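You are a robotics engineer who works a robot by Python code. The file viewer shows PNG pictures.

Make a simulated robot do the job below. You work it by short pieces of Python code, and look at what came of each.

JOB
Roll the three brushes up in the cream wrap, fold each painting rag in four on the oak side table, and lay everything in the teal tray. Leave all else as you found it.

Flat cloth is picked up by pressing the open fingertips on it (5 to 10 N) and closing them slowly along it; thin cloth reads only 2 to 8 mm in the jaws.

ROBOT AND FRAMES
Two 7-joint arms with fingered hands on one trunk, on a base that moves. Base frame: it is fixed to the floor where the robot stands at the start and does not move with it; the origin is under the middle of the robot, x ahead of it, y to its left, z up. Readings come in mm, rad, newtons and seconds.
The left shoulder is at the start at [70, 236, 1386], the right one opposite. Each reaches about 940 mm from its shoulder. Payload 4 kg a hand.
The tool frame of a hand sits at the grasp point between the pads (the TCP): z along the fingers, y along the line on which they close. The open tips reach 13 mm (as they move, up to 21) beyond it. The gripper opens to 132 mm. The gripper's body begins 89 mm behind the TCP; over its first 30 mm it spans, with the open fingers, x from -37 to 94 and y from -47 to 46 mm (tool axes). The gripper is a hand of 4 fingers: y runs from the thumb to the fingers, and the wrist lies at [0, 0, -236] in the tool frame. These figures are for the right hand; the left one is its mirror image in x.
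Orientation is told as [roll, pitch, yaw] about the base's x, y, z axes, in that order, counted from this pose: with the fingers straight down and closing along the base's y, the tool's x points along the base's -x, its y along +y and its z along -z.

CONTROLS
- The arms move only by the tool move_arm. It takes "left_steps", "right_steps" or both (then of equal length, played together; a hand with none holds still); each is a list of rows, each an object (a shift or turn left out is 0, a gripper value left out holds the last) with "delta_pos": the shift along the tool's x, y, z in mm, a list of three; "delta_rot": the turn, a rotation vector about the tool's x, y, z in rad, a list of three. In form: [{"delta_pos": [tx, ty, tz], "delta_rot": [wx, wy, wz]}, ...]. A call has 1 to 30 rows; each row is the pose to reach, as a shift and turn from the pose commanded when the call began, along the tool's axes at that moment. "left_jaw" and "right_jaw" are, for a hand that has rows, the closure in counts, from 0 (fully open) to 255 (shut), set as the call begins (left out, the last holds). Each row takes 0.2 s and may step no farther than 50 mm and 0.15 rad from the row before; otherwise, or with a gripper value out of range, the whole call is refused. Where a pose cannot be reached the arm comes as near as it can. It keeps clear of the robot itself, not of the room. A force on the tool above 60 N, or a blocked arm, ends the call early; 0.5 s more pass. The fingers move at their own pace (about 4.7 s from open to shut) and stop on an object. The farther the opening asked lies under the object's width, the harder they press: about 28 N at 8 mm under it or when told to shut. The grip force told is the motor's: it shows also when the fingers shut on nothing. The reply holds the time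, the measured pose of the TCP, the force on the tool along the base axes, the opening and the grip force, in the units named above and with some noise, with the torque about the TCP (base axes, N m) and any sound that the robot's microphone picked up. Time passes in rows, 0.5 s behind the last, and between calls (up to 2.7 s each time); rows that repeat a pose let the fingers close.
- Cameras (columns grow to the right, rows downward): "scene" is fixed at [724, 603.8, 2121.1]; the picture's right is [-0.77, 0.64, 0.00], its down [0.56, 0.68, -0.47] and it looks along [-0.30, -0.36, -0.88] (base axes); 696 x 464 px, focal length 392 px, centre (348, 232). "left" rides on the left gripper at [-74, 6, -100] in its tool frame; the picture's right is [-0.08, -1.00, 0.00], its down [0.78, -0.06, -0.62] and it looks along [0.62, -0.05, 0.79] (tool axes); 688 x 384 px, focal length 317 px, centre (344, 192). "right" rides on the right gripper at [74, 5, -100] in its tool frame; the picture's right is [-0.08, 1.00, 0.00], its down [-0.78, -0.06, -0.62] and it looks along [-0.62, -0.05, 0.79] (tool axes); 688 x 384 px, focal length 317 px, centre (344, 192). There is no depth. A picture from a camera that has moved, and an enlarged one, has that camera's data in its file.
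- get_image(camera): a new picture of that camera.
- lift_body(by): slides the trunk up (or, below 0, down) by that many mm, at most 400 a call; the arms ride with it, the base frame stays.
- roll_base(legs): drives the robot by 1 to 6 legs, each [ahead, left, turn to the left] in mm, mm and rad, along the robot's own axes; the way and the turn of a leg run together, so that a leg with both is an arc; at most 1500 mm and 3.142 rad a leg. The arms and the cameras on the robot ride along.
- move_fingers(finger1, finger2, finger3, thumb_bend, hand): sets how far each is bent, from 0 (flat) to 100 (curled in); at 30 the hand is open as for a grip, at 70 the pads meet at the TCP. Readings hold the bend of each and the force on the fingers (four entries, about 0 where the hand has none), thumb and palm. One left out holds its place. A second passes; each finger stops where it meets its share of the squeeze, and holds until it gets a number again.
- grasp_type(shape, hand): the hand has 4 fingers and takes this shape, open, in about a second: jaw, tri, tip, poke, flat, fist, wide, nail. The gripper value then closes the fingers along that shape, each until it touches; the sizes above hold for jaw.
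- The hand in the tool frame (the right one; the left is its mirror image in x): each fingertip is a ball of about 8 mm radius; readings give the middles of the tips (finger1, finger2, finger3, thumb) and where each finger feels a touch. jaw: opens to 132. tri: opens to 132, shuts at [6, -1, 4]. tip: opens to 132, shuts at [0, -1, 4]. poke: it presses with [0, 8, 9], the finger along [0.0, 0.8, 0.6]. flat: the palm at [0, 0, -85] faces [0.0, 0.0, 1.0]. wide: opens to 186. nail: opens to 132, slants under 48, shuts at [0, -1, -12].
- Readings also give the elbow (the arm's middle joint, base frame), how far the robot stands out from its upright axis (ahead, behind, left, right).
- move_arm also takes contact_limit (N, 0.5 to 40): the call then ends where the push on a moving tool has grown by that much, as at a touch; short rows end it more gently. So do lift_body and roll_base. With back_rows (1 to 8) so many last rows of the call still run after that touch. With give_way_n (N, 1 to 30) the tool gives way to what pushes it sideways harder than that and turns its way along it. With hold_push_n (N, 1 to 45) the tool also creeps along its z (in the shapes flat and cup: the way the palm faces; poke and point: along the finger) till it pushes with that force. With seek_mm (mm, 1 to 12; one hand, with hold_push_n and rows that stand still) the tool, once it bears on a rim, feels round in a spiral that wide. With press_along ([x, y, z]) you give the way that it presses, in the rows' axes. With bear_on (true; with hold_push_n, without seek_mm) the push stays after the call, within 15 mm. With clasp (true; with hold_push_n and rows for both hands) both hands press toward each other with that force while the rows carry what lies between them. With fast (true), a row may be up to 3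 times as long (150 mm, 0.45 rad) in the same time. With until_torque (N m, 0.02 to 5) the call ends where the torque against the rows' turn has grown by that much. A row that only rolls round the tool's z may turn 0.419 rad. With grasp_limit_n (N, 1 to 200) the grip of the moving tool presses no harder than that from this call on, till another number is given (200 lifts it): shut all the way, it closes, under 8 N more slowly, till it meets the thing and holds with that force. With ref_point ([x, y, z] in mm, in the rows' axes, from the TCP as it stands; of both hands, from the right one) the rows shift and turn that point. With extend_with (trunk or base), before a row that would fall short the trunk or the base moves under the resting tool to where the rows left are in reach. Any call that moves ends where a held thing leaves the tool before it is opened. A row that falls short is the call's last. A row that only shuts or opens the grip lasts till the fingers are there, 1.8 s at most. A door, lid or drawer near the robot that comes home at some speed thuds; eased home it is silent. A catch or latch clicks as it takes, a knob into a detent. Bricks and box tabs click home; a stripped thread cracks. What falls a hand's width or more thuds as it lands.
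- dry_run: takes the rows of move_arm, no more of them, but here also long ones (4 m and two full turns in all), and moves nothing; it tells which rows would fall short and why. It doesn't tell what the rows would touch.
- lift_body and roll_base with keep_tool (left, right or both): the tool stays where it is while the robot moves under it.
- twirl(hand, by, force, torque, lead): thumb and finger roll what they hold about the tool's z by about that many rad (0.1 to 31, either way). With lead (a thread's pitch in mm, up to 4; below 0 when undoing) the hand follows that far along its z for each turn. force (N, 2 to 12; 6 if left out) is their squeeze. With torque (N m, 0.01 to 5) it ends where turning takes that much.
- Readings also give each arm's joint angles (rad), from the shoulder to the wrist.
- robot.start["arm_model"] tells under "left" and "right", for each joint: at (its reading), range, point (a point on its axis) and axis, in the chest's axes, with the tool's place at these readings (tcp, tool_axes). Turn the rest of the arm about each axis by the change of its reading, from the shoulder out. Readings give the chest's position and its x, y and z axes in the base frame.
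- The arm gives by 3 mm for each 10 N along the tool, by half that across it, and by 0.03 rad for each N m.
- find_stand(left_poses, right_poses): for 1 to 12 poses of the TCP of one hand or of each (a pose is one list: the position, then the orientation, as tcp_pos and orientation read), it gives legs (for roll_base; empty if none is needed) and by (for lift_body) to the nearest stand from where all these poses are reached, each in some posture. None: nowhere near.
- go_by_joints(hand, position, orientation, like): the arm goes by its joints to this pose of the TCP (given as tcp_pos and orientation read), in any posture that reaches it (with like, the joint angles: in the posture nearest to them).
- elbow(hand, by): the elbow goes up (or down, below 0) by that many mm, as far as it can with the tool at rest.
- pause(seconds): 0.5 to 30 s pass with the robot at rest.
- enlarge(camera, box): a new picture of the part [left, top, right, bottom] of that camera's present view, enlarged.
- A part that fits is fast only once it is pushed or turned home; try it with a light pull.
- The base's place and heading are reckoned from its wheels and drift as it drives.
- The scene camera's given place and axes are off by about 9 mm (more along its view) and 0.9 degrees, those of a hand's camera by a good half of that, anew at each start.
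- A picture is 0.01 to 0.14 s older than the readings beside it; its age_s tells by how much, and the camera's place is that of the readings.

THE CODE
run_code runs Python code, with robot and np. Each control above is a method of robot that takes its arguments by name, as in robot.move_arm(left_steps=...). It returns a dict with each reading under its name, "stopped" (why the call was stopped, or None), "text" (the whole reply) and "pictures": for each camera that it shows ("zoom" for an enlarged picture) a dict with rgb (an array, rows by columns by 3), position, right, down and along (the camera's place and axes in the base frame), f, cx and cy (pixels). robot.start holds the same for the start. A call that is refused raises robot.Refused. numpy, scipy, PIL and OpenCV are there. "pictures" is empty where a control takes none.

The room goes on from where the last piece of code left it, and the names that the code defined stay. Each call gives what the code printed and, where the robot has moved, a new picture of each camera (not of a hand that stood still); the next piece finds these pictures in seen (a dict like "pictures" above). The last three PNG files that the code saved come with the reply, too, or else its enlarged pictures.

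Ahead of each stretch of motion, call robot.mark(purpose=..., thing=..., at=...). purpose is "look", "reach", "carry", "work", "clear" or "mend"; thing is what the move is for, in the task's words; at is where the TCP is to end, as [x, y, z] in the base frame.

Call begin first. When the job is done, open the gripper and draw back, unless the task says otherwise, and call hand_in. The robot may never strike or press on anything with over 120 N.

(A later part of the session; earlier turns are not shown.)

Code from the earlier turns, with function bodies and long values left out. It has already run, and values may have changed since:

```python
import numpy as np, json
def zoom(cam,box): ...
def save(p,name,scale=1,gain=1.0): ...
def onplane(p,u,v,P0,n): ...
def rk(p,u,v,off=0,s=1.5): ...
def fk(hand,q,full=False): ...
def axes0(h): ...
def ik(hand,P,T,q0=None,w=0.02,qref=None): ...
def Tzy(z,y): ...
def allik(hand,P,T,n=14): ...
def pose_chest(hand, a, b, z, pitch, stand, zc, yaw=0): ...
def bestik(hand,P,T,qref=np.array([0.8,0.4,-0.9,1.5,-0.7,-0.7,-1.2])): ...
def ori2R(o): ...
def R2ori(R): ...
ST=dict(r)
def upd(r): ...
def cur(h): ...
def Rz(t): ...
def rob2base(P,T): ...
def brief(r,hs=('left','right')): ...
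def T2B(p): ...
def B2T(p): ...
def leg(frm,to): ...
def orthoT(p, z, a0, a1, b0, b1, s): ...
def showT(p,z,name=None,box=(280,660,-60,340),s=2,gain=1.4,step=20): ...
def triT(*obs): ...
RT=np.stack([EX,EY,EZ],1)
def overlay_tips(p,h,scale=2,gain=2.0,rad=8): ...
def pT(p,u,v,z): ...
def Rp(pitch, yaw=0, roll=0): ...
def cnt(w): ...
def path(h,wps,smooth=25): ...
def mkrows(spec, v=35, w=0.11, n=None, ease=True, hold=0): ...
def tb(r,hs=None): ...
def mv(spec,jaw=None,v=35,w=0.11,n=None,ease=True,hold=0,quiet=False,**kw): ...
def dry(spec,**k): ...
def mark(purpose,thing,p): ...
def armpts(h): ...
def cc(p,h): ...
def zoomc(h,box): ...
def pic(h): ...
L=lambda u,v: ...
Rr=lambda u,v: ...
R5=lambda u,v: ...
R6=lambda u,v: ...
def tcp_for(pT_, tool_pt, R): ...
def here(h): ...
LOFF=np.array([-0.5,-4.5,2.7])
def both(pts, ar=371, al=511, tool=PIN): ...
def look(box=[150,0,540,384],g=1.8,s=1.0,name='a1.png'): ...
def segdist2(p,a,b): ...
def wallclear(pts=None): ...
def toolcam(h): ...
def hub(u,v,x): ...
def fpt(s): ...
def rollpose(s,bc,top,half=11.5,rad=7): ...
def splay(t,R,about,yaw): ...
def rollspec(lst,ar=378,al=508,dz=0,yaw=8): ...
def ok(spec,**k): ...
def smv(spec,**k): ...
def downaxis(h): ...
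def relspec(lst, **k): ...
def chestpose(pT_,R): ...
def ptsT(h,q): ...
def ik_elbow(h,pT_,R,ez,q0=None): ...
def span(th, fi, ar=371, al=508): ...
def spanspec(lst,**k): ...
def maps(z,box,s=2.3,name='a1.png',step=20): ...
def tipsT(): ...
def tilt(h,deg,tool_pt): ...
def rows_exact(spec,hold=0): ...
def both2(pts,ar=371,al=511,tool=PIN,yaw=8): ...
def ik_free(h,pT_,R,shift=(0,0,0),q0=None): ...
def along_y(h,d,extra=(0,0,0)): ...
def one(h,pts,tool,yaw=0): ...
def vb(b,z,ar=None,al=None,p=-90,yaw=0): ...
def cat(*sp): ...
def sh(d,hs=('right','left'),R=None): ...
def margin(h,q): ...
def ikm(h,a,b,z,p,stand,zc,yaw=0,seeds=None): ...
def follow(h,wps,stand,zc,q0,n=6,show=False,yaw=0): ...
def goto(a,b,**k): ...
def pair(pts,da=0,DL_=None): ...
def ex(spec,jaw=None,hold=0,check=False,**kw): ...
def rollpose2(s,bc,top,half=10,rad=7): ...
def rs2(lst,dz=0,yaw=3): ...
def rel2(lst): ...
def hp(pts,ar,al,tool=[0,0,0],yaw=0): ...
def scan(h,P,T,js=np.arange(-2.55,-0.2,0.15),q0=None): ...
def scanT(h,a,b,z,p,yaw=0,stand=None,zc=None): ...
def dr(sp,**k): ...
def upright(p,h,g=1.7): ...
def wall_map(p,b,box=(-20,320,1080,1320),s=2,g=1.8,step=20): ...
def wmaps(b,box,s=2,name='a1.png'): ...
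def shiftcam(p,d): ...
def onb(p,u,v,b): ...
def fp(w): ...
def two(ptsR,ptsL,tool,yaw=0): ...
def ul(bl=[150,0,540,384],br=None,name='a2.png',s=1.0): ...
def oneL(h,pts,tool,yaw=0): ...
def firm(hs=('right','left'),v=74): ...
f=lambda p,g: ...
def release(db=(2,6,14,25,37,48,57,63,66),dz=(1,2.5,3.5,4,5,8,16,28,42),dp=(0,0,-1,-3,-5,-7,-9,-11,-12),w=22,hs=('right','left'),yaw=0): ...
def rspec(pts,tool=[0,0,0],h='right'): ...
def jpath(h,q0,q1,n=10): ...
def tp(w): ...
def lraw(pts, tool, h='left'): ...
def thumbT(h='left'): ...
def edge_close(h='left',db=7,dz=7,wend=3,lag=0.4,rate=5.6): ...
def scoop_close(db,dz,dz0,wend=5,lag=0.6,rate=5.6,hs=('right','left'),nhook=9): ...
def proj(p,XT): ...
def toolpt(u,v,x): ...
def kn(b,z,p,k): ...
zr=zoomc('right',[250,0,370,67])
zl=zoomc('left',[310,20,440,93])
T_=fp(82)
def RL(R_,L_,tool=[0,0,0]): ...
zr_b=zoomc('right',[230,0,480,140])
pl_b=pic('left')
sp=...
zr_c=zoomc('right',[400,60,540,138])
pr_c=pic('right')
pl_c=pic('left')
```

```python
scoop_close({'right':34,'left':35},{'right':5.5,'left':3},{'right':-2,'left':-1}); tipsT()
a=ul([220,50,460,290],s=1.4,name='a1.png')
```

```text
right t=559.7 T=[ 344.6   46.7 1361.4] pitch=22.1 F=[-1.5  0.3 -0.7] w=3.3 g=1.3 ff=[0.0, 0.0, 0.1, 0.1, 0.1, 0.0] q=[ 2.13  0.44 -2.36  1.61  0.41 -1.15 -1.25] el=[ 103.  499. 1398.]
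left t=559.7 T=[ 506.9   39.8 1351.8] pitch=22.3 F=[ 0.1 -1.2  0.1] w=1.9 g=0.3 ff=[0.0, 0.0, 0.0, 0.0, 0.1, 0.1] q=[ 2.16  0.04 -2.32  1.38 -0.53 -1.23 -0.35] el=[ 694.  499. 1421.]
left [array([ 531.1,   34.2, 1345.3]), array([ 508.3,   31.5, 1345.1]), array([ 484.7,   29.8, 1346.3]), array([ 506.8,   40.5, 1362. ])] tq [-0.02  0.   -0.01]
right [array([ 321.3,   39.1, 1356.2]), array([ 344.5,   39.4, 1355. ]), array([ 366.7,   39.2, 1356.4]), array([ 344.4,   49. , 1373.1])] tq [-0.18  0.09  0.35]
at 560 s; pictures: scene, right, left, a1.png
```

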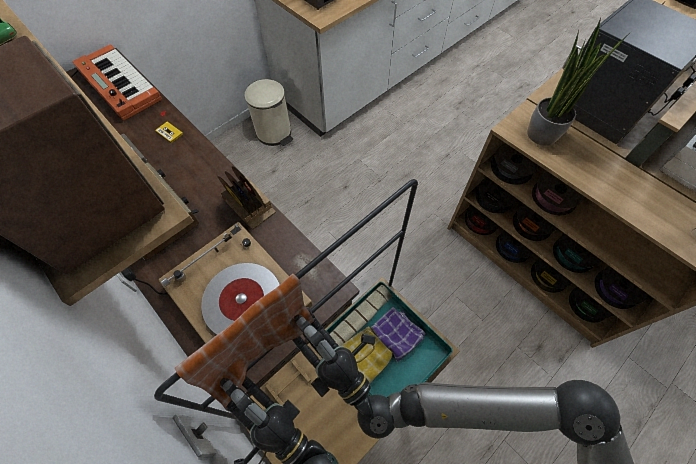

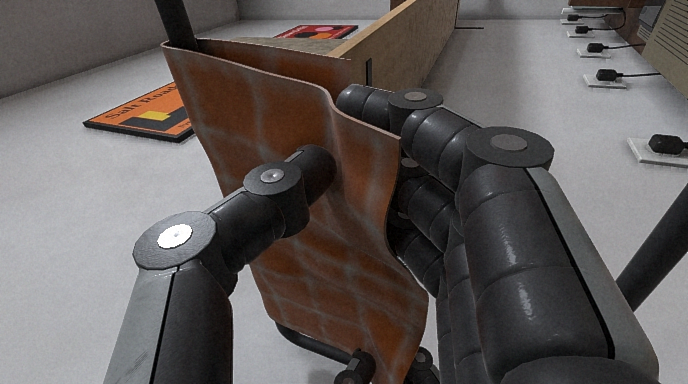

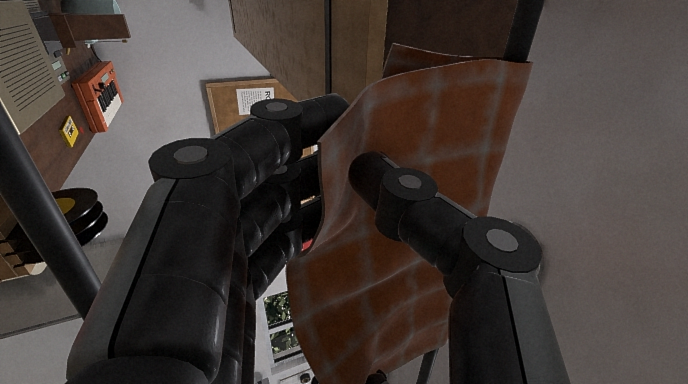

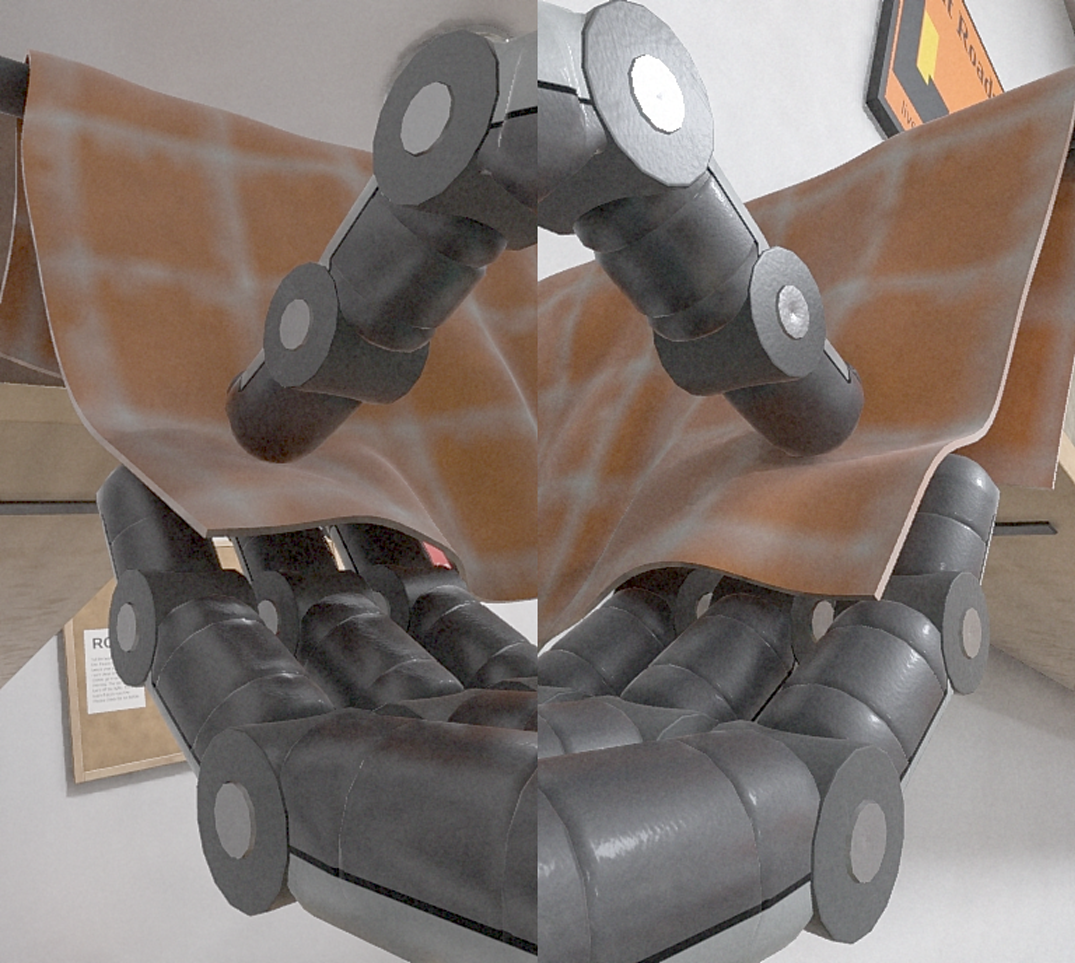

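```python
mark('carry','orange painting rag',[357,240,1170])
firm()
R_=[(344,80,1368,10,0),(343,135,1380,-3,0),(345,205,1375,-15,0),(350,240,1330,-22,0),(358,240,1170,-27,0)]
L_=[(509,78,1358,10,5),(515,135,1376,-3,2),(523,205,1375,-15,0),(531,240,1330,-22,0),(542,240,1170,-27,0)]
sp=RL(R_,L_); print(dr(sp,v=20,w=0.09))
s1={h:sp[h][:2] for h in sp}
smv(s1,v=14,w=0.08)
```

```text
right t=562.2 T=[ 344.6   46.6 1361.4] pitch=22.1 F=[-1.4  0.2 -0.6] w=13.3 g=0.0 ff=[0.1, 0.1, 0.0, 0.0, 0.0, 0.1] q=[ 2.14  0.44 -2.36  1.61  0.41 -1.15 -1.25] el=[ 103.  499. 1398.]
left t=562.2 T=[ 506.7   39.9 1351.9] pitch=22.3 F=[ 0.  -1.4  0.1] w=13.3 g=0.0 ff=[0.0, 0.0, 0.0, 0.0, 0.1, 0.0] q=[ 2.17  0.04 -2.32  1.38 -0.53 -1.23 -0.35] el=[ 694.  499. 1421.]
[[70.0, 70.0, 70.0, 69.0], [70.0, 69.0, 70.0, 70.0]]
every row is in reach
right t=565.1 T=[ 342.4  134.  1380.1] pitch=-3.0 F=[-1.2  0.2 -0.5] w=13.3 g=0.0 ff=[0.1, 0.1, 0.0, 0.0, 0.0, 0.0] q=[ 1.83  0.62 -1.25  1.84 -1.18 -1.05 -0.74] el=[  53.  497. 1331.]
left t=565.1 T=[ 514.2  131.5 1379.1] pitch=-3.0 F=[ 0.4 -1.2 -0.3] w=13.3 g=0.1 ff=[0.0, 0.0, 0.0, 0.0, 0.1, 0.0] q=[ 2.26  0.32 -1.82  1.7  -1.12 -0.84 -0.28] el=[ 781.  535. 1454.]
at 565 s; pictures: scene, right, left
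```

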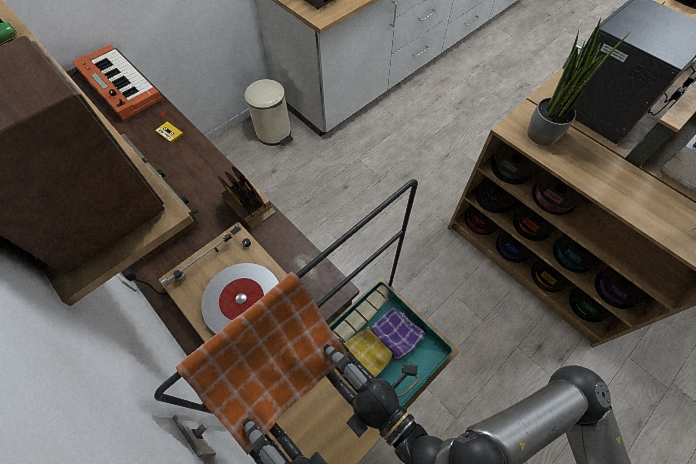

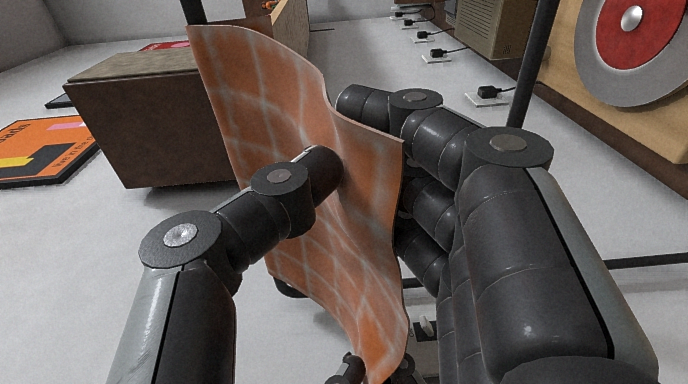

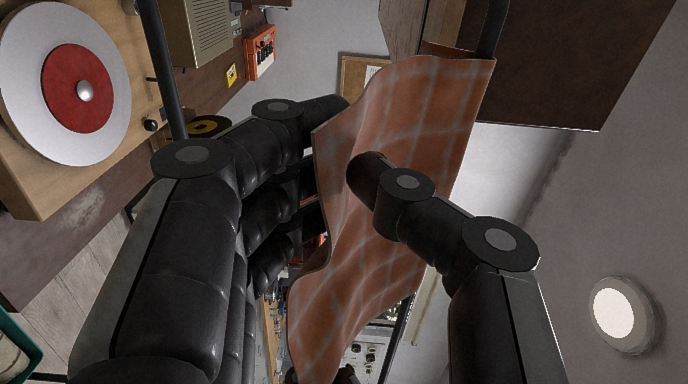

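```python
s2=RL(R_[2:],L_[2:])
layR=[(358,285,1120,-33,0),(358,302,1096,-36,0),(358,288,1075,-36,0),(358,235,1055,-36,0),(358,140,945,-40,0),(358,143,934,-41,0),(358,172,922,-44,0),(358,212,904,-48,0),(358,240,893,-50,0)]
layL=[(545,)+p[1:] for p in layR]
print(dr(s2,v=20,w=0.09)); print(robot.dry_run(**rows_exact(cat(s2,RL(layR,layL))))['text'][:500])
smv(s2,v=20,w=0.09)
a=ul([150,0,540,384],s=1.2,name='a1.png')
zs=zoom('scene',[220,350,400,464]); save(zs,'a3.png',1.3,1.3)
```

```text
every row is in reach
every row is in reach
left fingertips at the last pose, as now bent (base frame): [[859.0, 586.0, 887.0], [836.0, 586.0, 886.0], [813.0, 585.0, 886.0], [836.0, 574.0, 899.0]]
right fingertips at the last pose, as now bent (base frame): [[626.0, 584.0, 884.0], [649.0, 586.0, 882.0], [672.0, 585.0, 884.0], [649.0, 574.0, 896.0]]
right t=569.1 T=[ 359.5  240.9 1169.7] pitch=-26.8 F=[ 2.   0.1 -0.3] w=13.3 g=0.2 ff=[0.1, 0.0, 0.1, 0.1, 0.1, 0.0] q=[ 2.35  0.41 -2.09  2.21 -1.24 -0.62  0.22] el=[ 118.  540. 1464.]
left t=569.1 T=[ 541.2  235.5 1171.9] pitch=-26.8 F=[-2.4 -0.7 -0.2] w=13.3 g=0.0 ff=[0.1, 0.0, 0.1, 0.0, 0.0, 0.1] q=[ 2.33  0.31 -2.06  2.12 -1.2  -0.59  0.19] el=[ 782.  546. 1467.]
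at 570 s; pictures: scene, right, left, a1.png, a3.png
```

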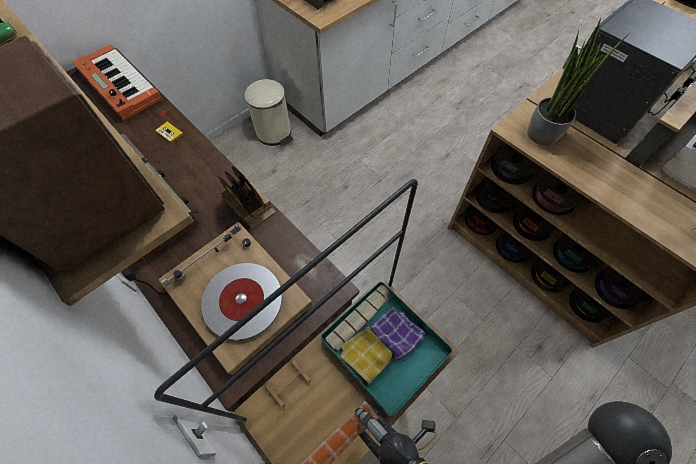

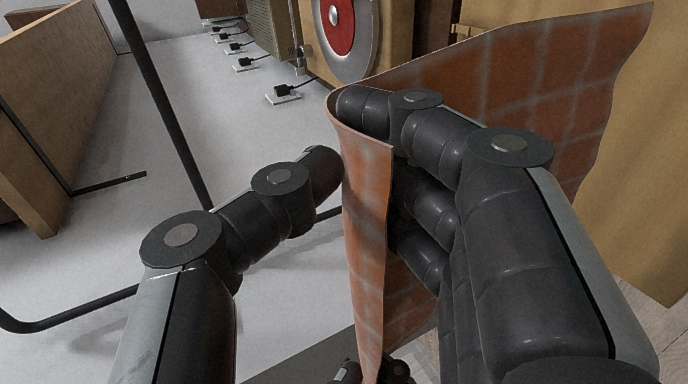

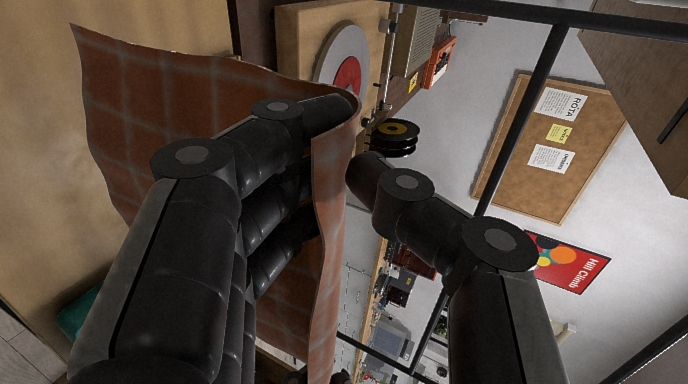

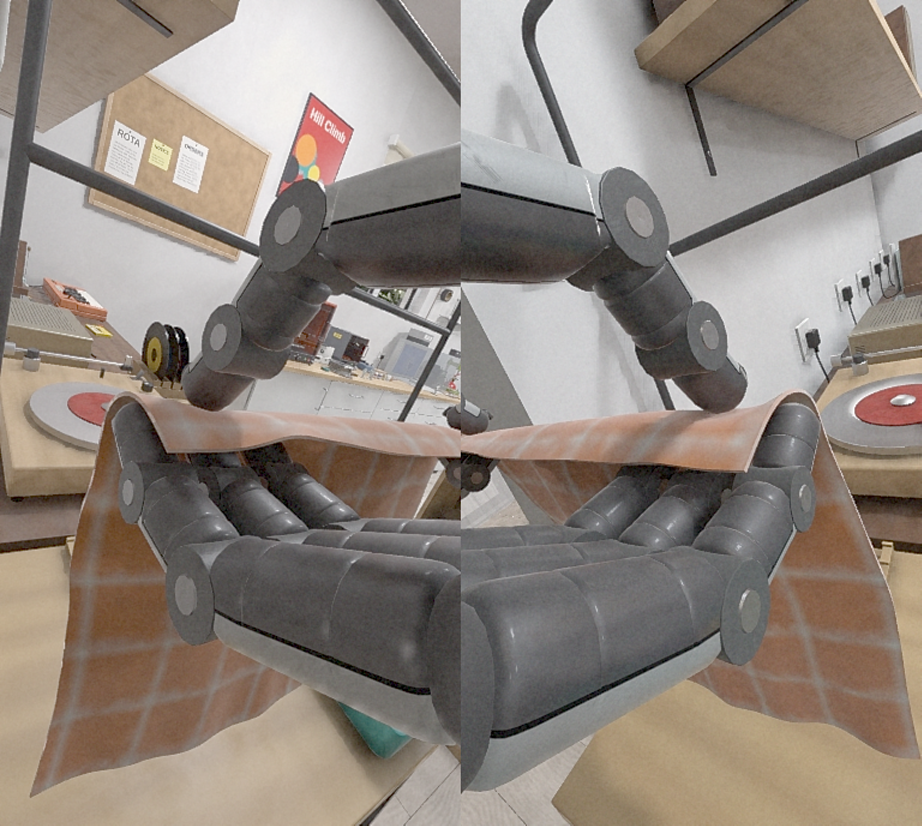

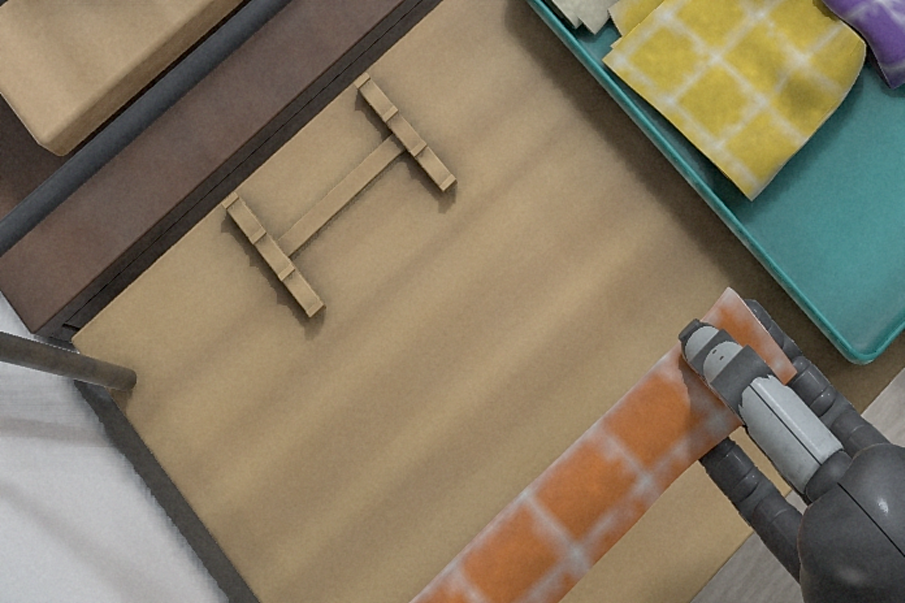

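```python
pr=pic('right'); pl=shiftcam(pic('left'),-LOFF)
for z in(980,970,960,950,940): print(z,pT(pr,654,3,z),pT(pl,70,22,z))
print('top edge corners (tool frame)',toolpt(392,147,25),toolpt(392,147,22),toolpt(688-313,138,25),toolpt(688-313,138,28))
zs=zoom('scene',[280,390,400,464]); showT(zs,1175-29,'a3.png',box=(330,560,190,300),s=4)
```

```text
980 [326.4 236.5 980. ] [567.5 221.5 980. ]
970 [328.  232.2 970. ] [565.5 216.6 970. ]
960 [329.7 227.9 960. ] [563.4 211.7 960. ]
950 [331.3 223.6 950. ] [561.4 206.9 950. ]
940 [332.9 219.2 940. ] [559.4 202.  940. ]
top edge corners (tool frame) [ 25.   15.3 -17.5] [ 22.   16.  -12.4] [ 25.   10.7 -11.3] [ 28.   10.4 -16.8]
at 574 s; pictures: a3.png
```

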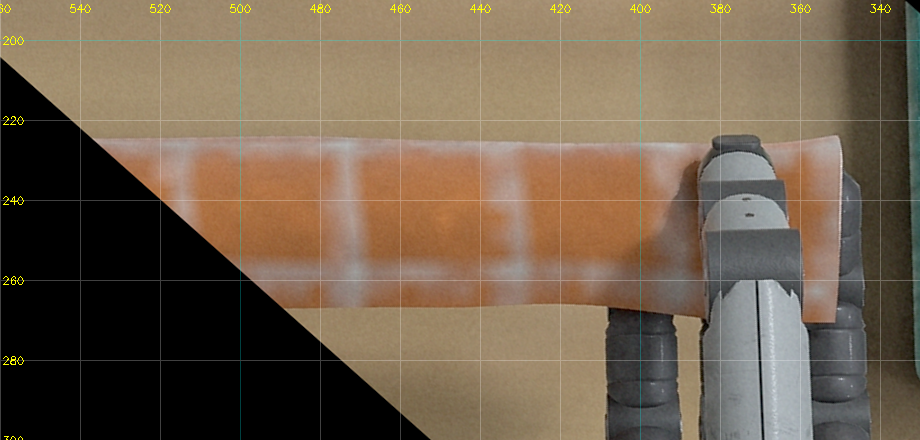

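```python
AR,AL=366,547
pts=[(285,1112,-33),(302,1084,-36),(290,1064,-36),(237,1044,-36),(142,940,-40)]
sp=RL([(AR,b,z,p,0) for b,z,p in pts],[(AL,b,z,p,0) for b,z,p in pts])
mark('work','orange painting rag',[AR,248,893])
smv(sp,v=16,w=0.09)
pl,pr=maps(863,(300,620,100,330),s=2.1)
```

```text
right t=578.5 T=[365.7 143.6 939.3] pitch=-40.4 F=[2.4 0.1 0. ] w=12.9 g=0.0 ff=[0.1, 0.0, 0.0, 0.0, 0.0, 0.0] q=[ 1.82  0.37 -2.17  1.69 -0.8  -0.67 -0.31] el=[ 132.  457. 1306.]
left t=578.5 T=[547.3 139.  941.8] pitch=-40.3 F=[-2.6 -0.4 -0.6] w=13.3 g=0.1 ff=[0.0, 0.0, 0.1, 0.0, 0.1, 0.1] q=[ 1.81  0.29 -2.17  1.63 -0.77 -0.63 -0.33] el=[ 779.  467. 1306.]
at 579 s; pictures: scene, right, left, a1.png
```

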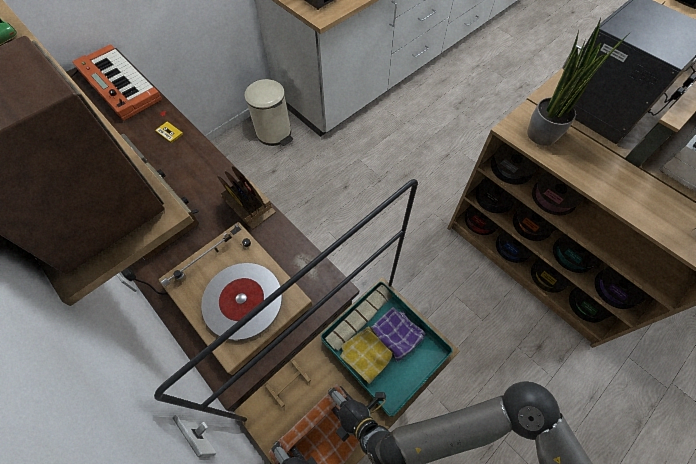

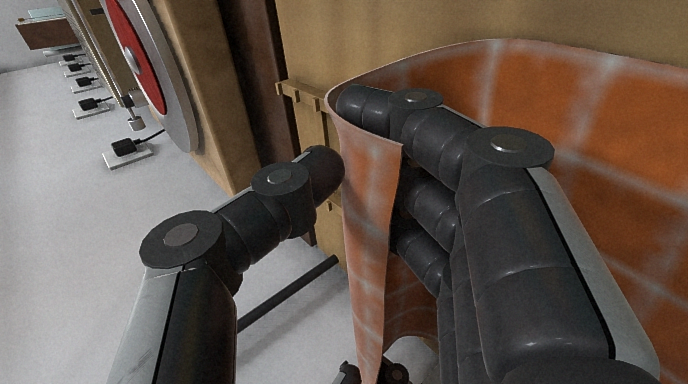

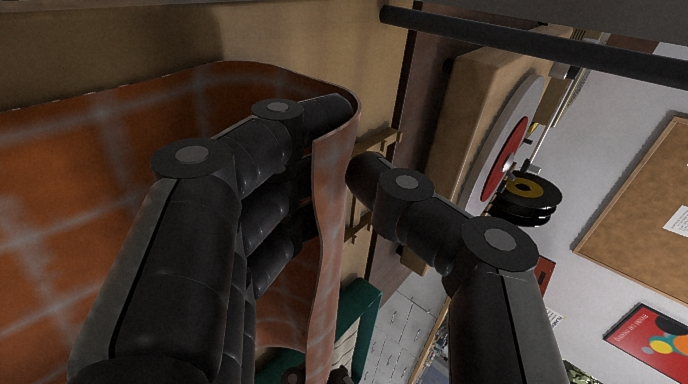

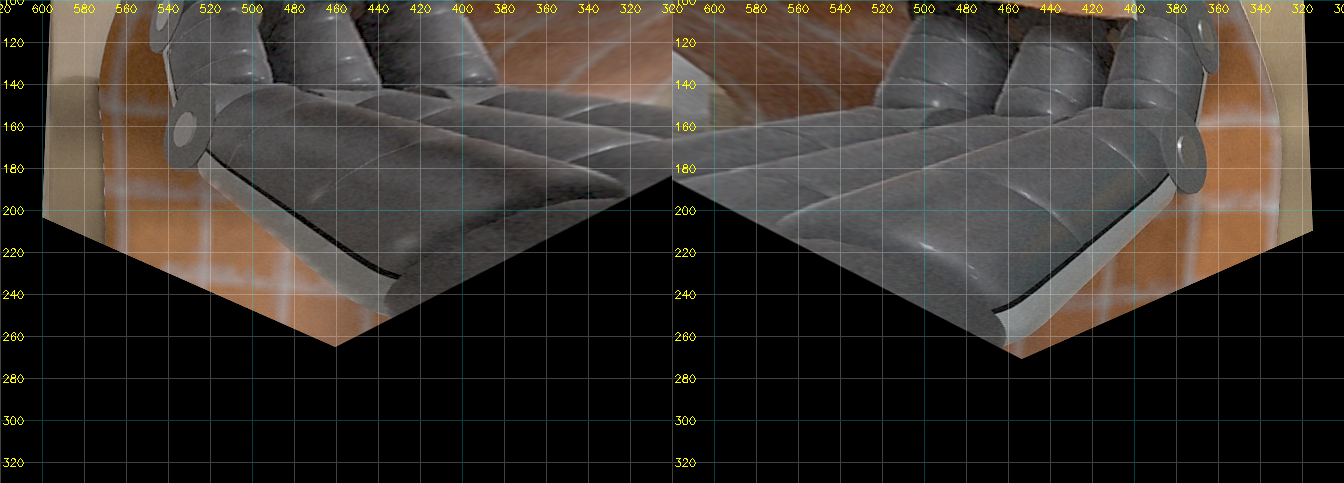

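```python
zs=zoom('scene',[270,385,400,464]); showT(zs,830,'a3.png',box=(320,620,110,340),s=3.5)
```

```text
at 579 s; pictures: a3.png
```

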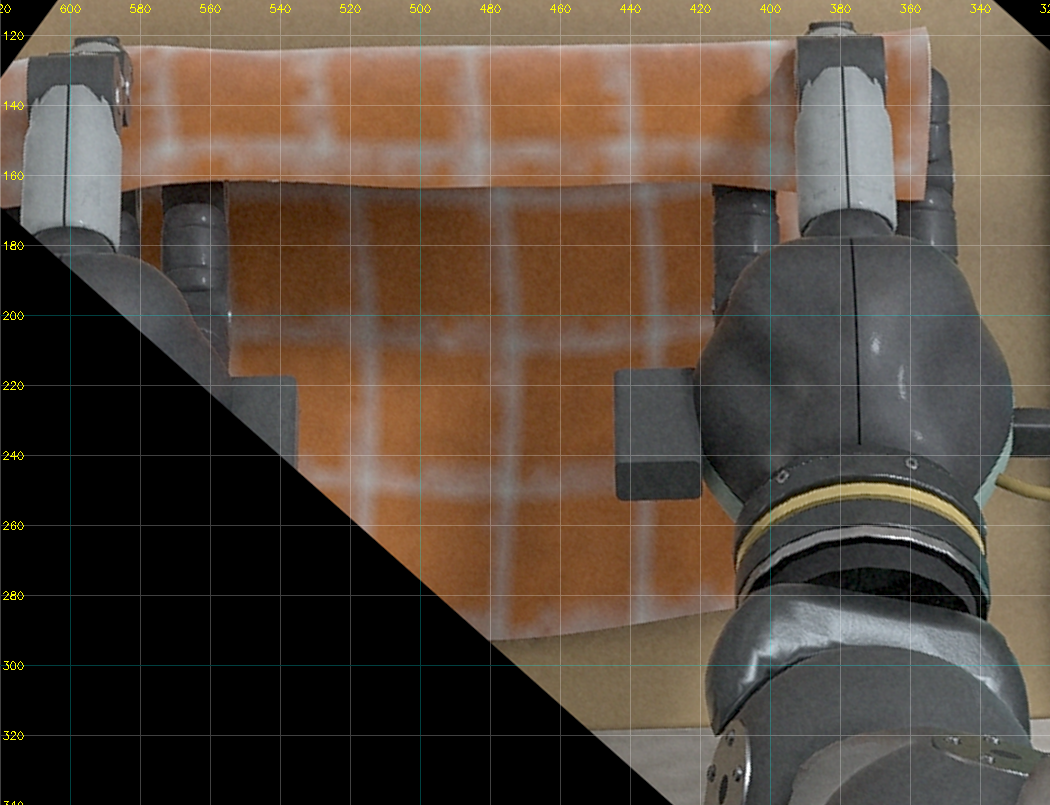

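```python
pr_=[(147,932,-41),(176,921,-44),(216,904,-48),(247,893,-50)]
sp=RL([(AR,b,z,p,0) for b,z,p in pr_],[(AL-1,b-(2 if b>200 else 0),z,p,0) for b,z,p in pr_])
smv(sp,v=13,w=0.09)
pl,pr=maps(864,(300,620,110,330),s=2.1)
zs=zoom('scene',[270,385,400,464]); showT(zs,834,'a3.png',box=(320,620,110,340),s=3.5)
a=ul([200,0,520,300],s=1.3,name='a2.png')
```

```text
right t=582.1 T=[365.2 246.3 892.8] pitch=-49.7 F=[ 1.  -0.   0.6] w=12.9 g=0.0 ff=[0.0, 0.0, 0.0, 0.0, 0.0, 0.0] q=[ 1.78  0.41 -2.15  1.92 -0.96 -0.69 -0.11] el=[ 119.  460. 1295.]
left t=582.1 T=[545.4 238.9 896.4] pitch=-49.8 F=[-0.9 -0.1 -0.6] w=13.3 g=0.0 ff=[0.0, 0.0, 0.1, 0.1, 0.1, 0.1] q=[ 1.78  0.32 -2.14  1.84 -0.96 -0.64 -0.14] el=[ 786.  467. 1298.]
at 582 s; pictures: scene, right, left, a1.png, a3.png, a2.png
```

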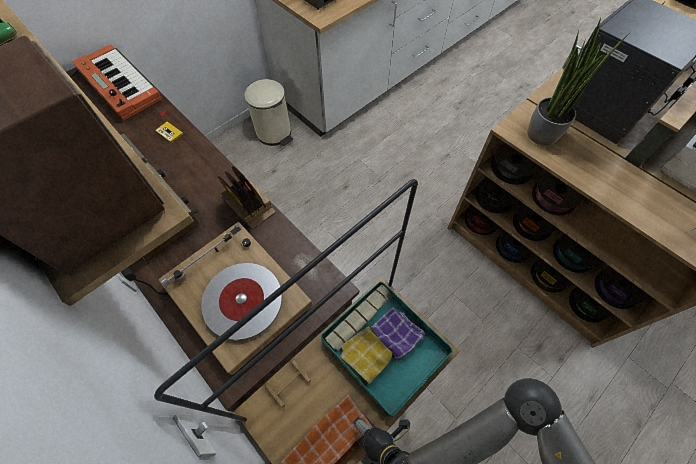

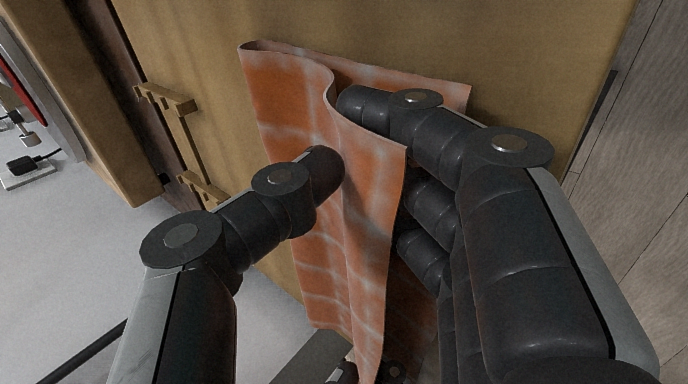

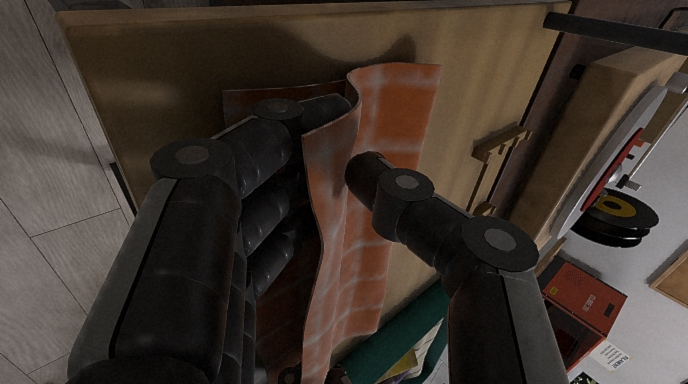

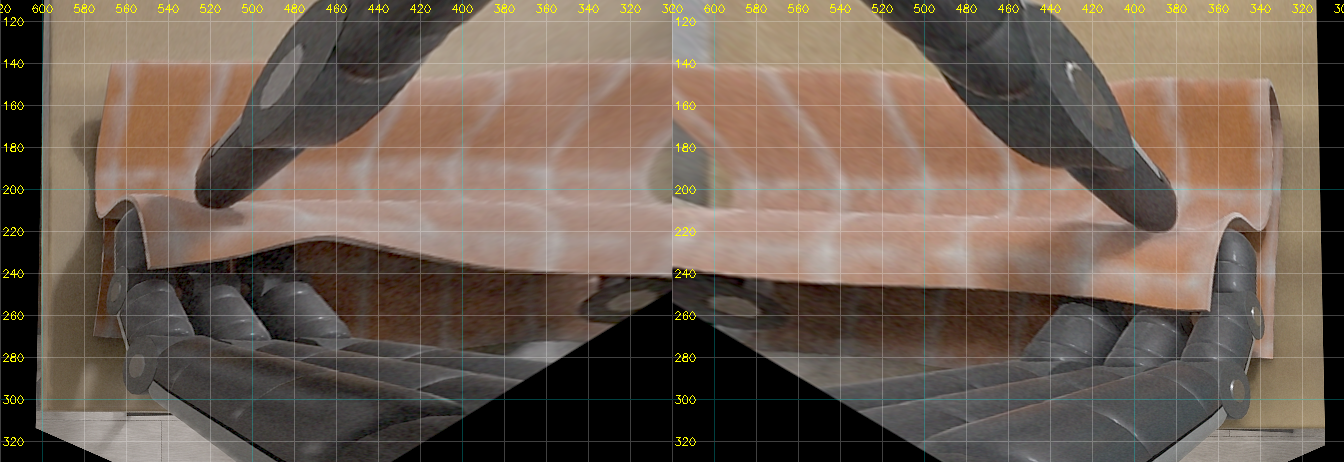

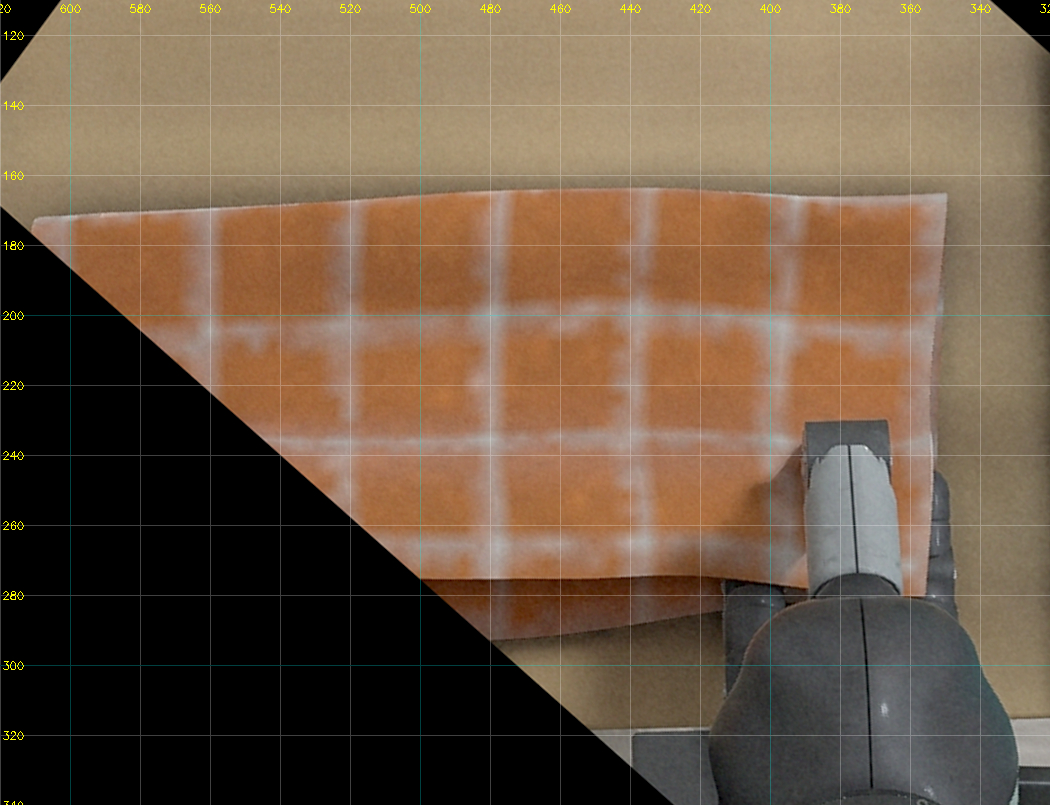

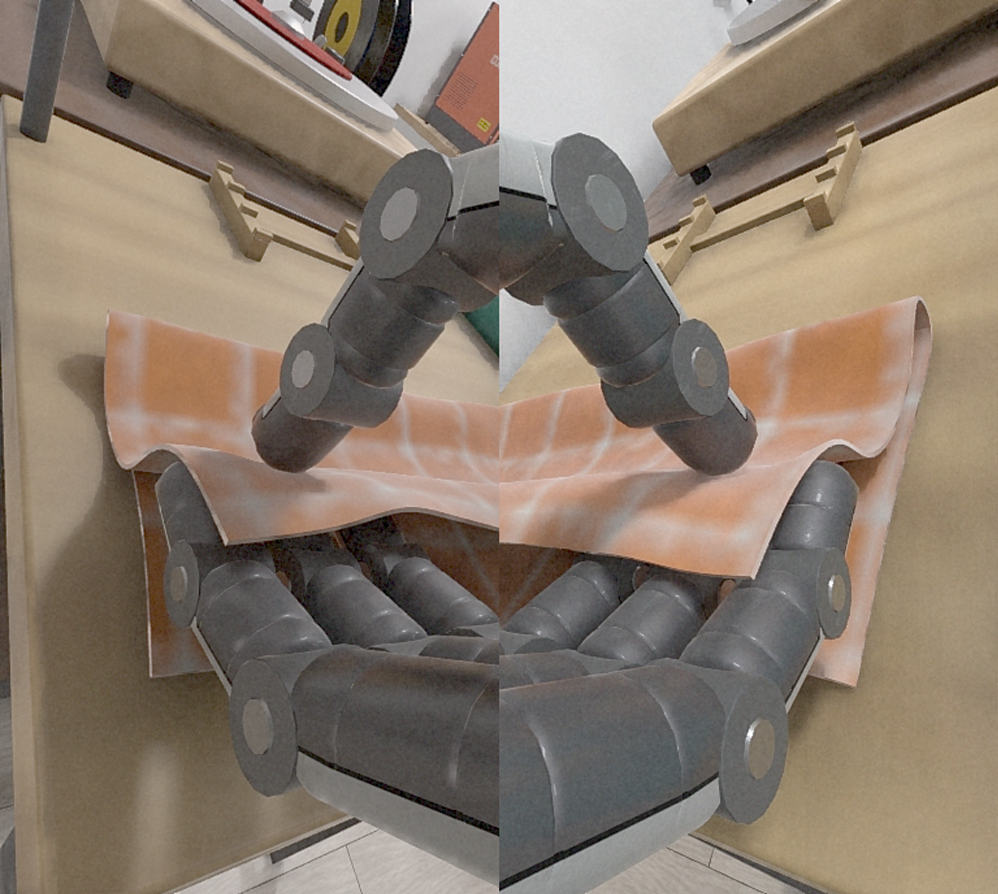

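```python
mark('clear','orange painting rag',[365,312,935])
release()
pl,pr=maps(866,(300,620,110,330),s=2.1)
zs=zoom('scene',[270,385,400,464]); showT(zs,834,'a3.png',box=(320,620,110,340),s=3.5)
```

```text
right t=584.4 T=[364.4 311.7 935.8] pitch=-61.8 F=[-0.2 -0.3  0.5] w=23.3 g=0.1 ff=[0.1, 0.0, 0.0, 0.0, 0.0, 0.0] q=[ 1.9   0.44 -2.05  2.07 -1.17 -0.38  0.04] el=[ 111.  471. 1336.]
left t=584.4 T=[545.6 305.2 939. ] pitch=-62.0 F=[-0.  -0.2 -0.8] w=22.9 g=0.0 ff=[0.1, 0.0, 0.0, 0.0, 0.0, 0.0] q=[ 1.9   0.36 -2.02  1.99 -1.14 -0.35 -0.  ] el=[ 801.  480. 1337.]
at 584 s; pictures: scene, right, left, a1.png, a3.png
```

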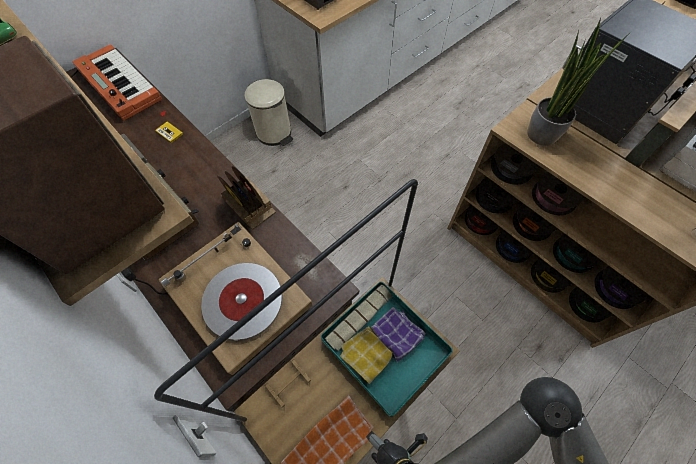

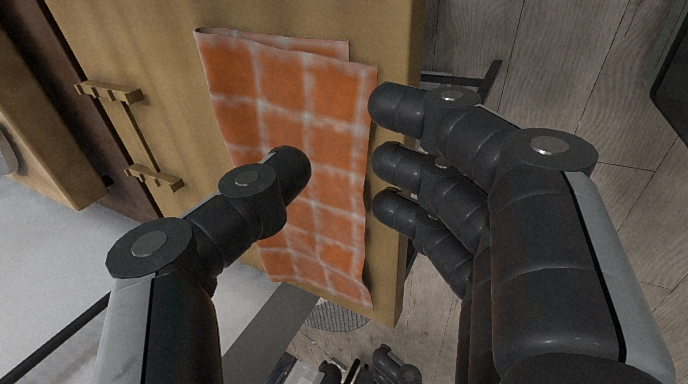

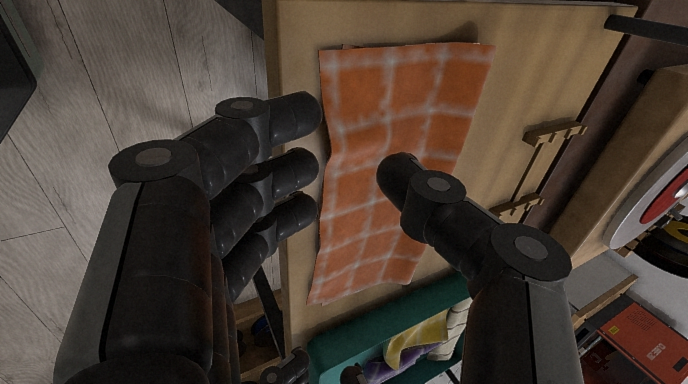

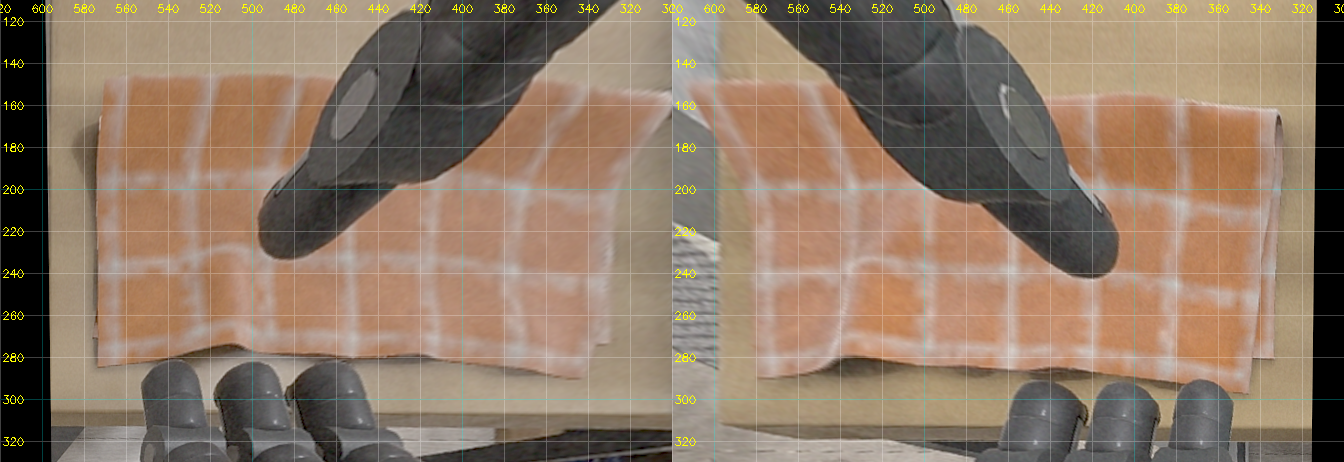

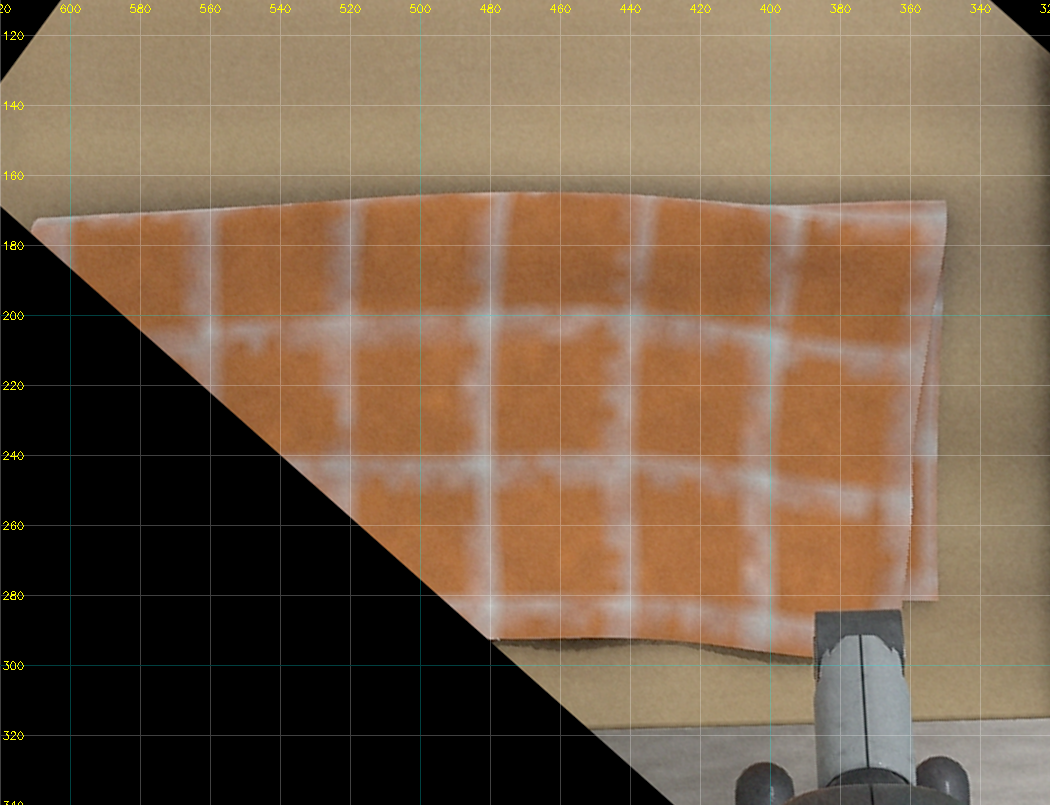

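```python
Rr=[(385,295,950,-70,-15),(440,245,935,-86,-70),(461,229,905,-91.3,-91.4),(461,229,882,-91.3,-91.4)]
Ll=[(590,325,965,-56,0),(640,338,982,-48,0),(654,340,984,-46,0),(654,340,984,-46,0)]
sp=RL(Rr,Ll); print(dr(cat(sp,RL([(461,229,868,-91.3,-91.4)],[Ll[-1]])),v=22,w=0.125))
mark('reach','orange painting rag',[461,229,873])
smv(sp,v=22,w=0.125,jaw={'right':48}); tipsT(); print(ST['right_fingertips'])
pr=pic('right'); showT(pr,866,'a1.png',box=(320,600,130,310),s=3.6,gain=1.6)
```

```text
every row is in reach
right t=589.0 T=[461.3 229.2 881.1] pitch=-90.1 F=[-0.2 -0.5  0.4] w=47.4 g=0.1 ff=[0.0, 0.0, 0.1, 0.0, 0.0, 0.0] q=[ 1.66 -0.01 -1.99  0.96 -1.25  0.33  1.05] el=[ 265.  442. 1263.]
left t=589.0 T=[653.4 335.4 986.9] pitch=-45.9 F=[-0.1 -0.5 -0.5] w=22.9 g=0.1 ff=[0.1, 0.0, 0.1, 0.0, 0.0, 0.0] q=[ 2.02  0.71 -2.14  2.39 -1.15 -0.73  0.  ] el=[ 908.  545. 1350.]
left [array([675.5, 345. , 970.8]), array([654.2, 344.6, 969.2]), array([630. , 345.1, 969.8]), array([653.2, 318.2, 998.4])] tq [ 0.02 -0.   -0.01]
right [array([494. , 250.8, 876.5]), array([493.4, 228.3, 877.2]), array([493.2, 205.3, 876.8]), array([428.3, 229.3, 876.5])] tq [ 0.07 -0.03  0.  ]
[[22.3, 32.0, 5.5], [-0.2, 32.0, 4.7], [-23.2, 32.3, 5.1], [-0.7, -33.1, 3.7]]
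at 589 s; pictures: scene, right, left, a1.png
```

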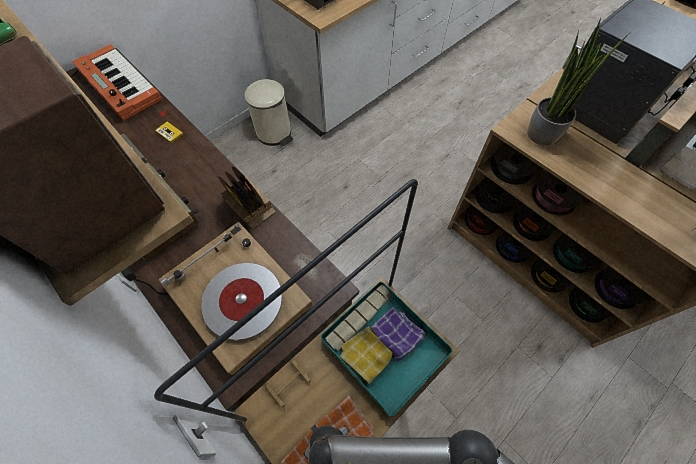

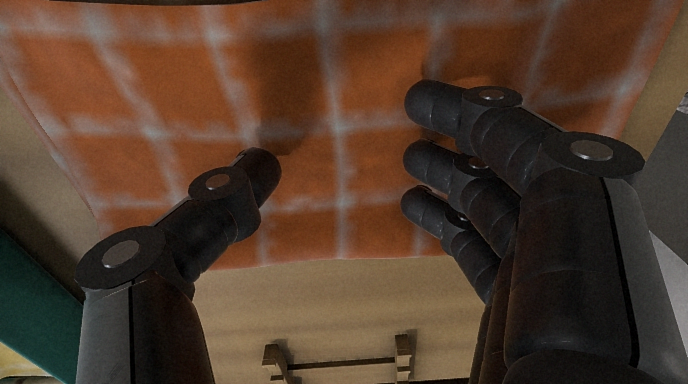

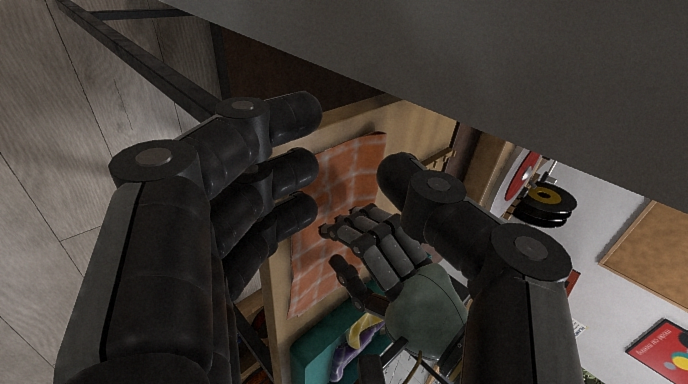

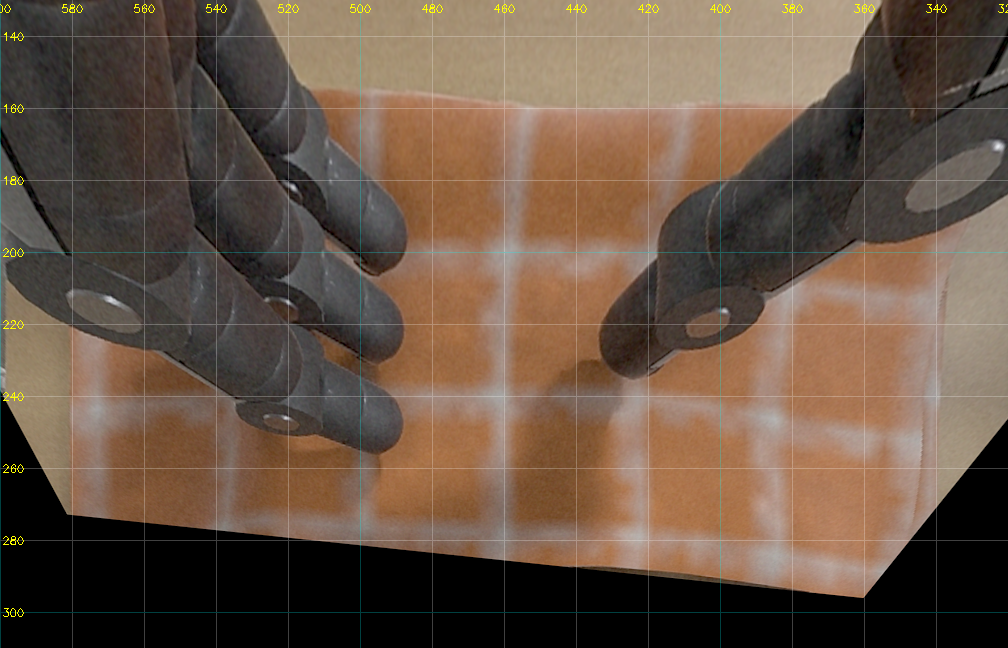

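```python
mark('work','orange painting rag',[461,229,873])
tq0=RT.T@np.array(ST['right_ft_torque'])
ex(rspec([(461,229,z,-91.2,-91.4) for z in(877,875,875,875,875,875,875)]),hold_push_n=7); tipsT()
tq=RT.T@np.array(ST['right_ft_torque'])-tq0; F=ST['right_mean force'][2]-0.4; print('centre of push: a',-tq[1]/F*1000,'b',tq[0]/F*1000)
```

```text
right t=590.9 T=[461.2 229.2 873.9] pitch=-89.7 F=[-0.6  0.7  8.6] w=47.7 g=0.0 ff=[0.0, 0.0, 0.0, 0.0, 0.1, 0.1] q=[ 1.65 -0.02 -2.    0.94 -1.24  0.32  1.05] el=[ 270.  442. 1258.]
left [array([675.4, 345.5, 971. ]), array([654.1, 345.1, 969.4]), array([629.9, 345.6, 970. ]), array([653.2, 318.7, 998.6])] tq [ 0.04  0.06 -0.06]
right [array([493.8, 250.7, 868.8]), array([493.3, 228.2, 869.7]), array([493. , 205.2, 869.4]), array([428.2, 229.3, 869.7])] tq [ 0.06  0.07 -0.01]
centre of push: a -13.891292138938558 b -0.8856368766513653
at 591 s; pictures: scene, right
```

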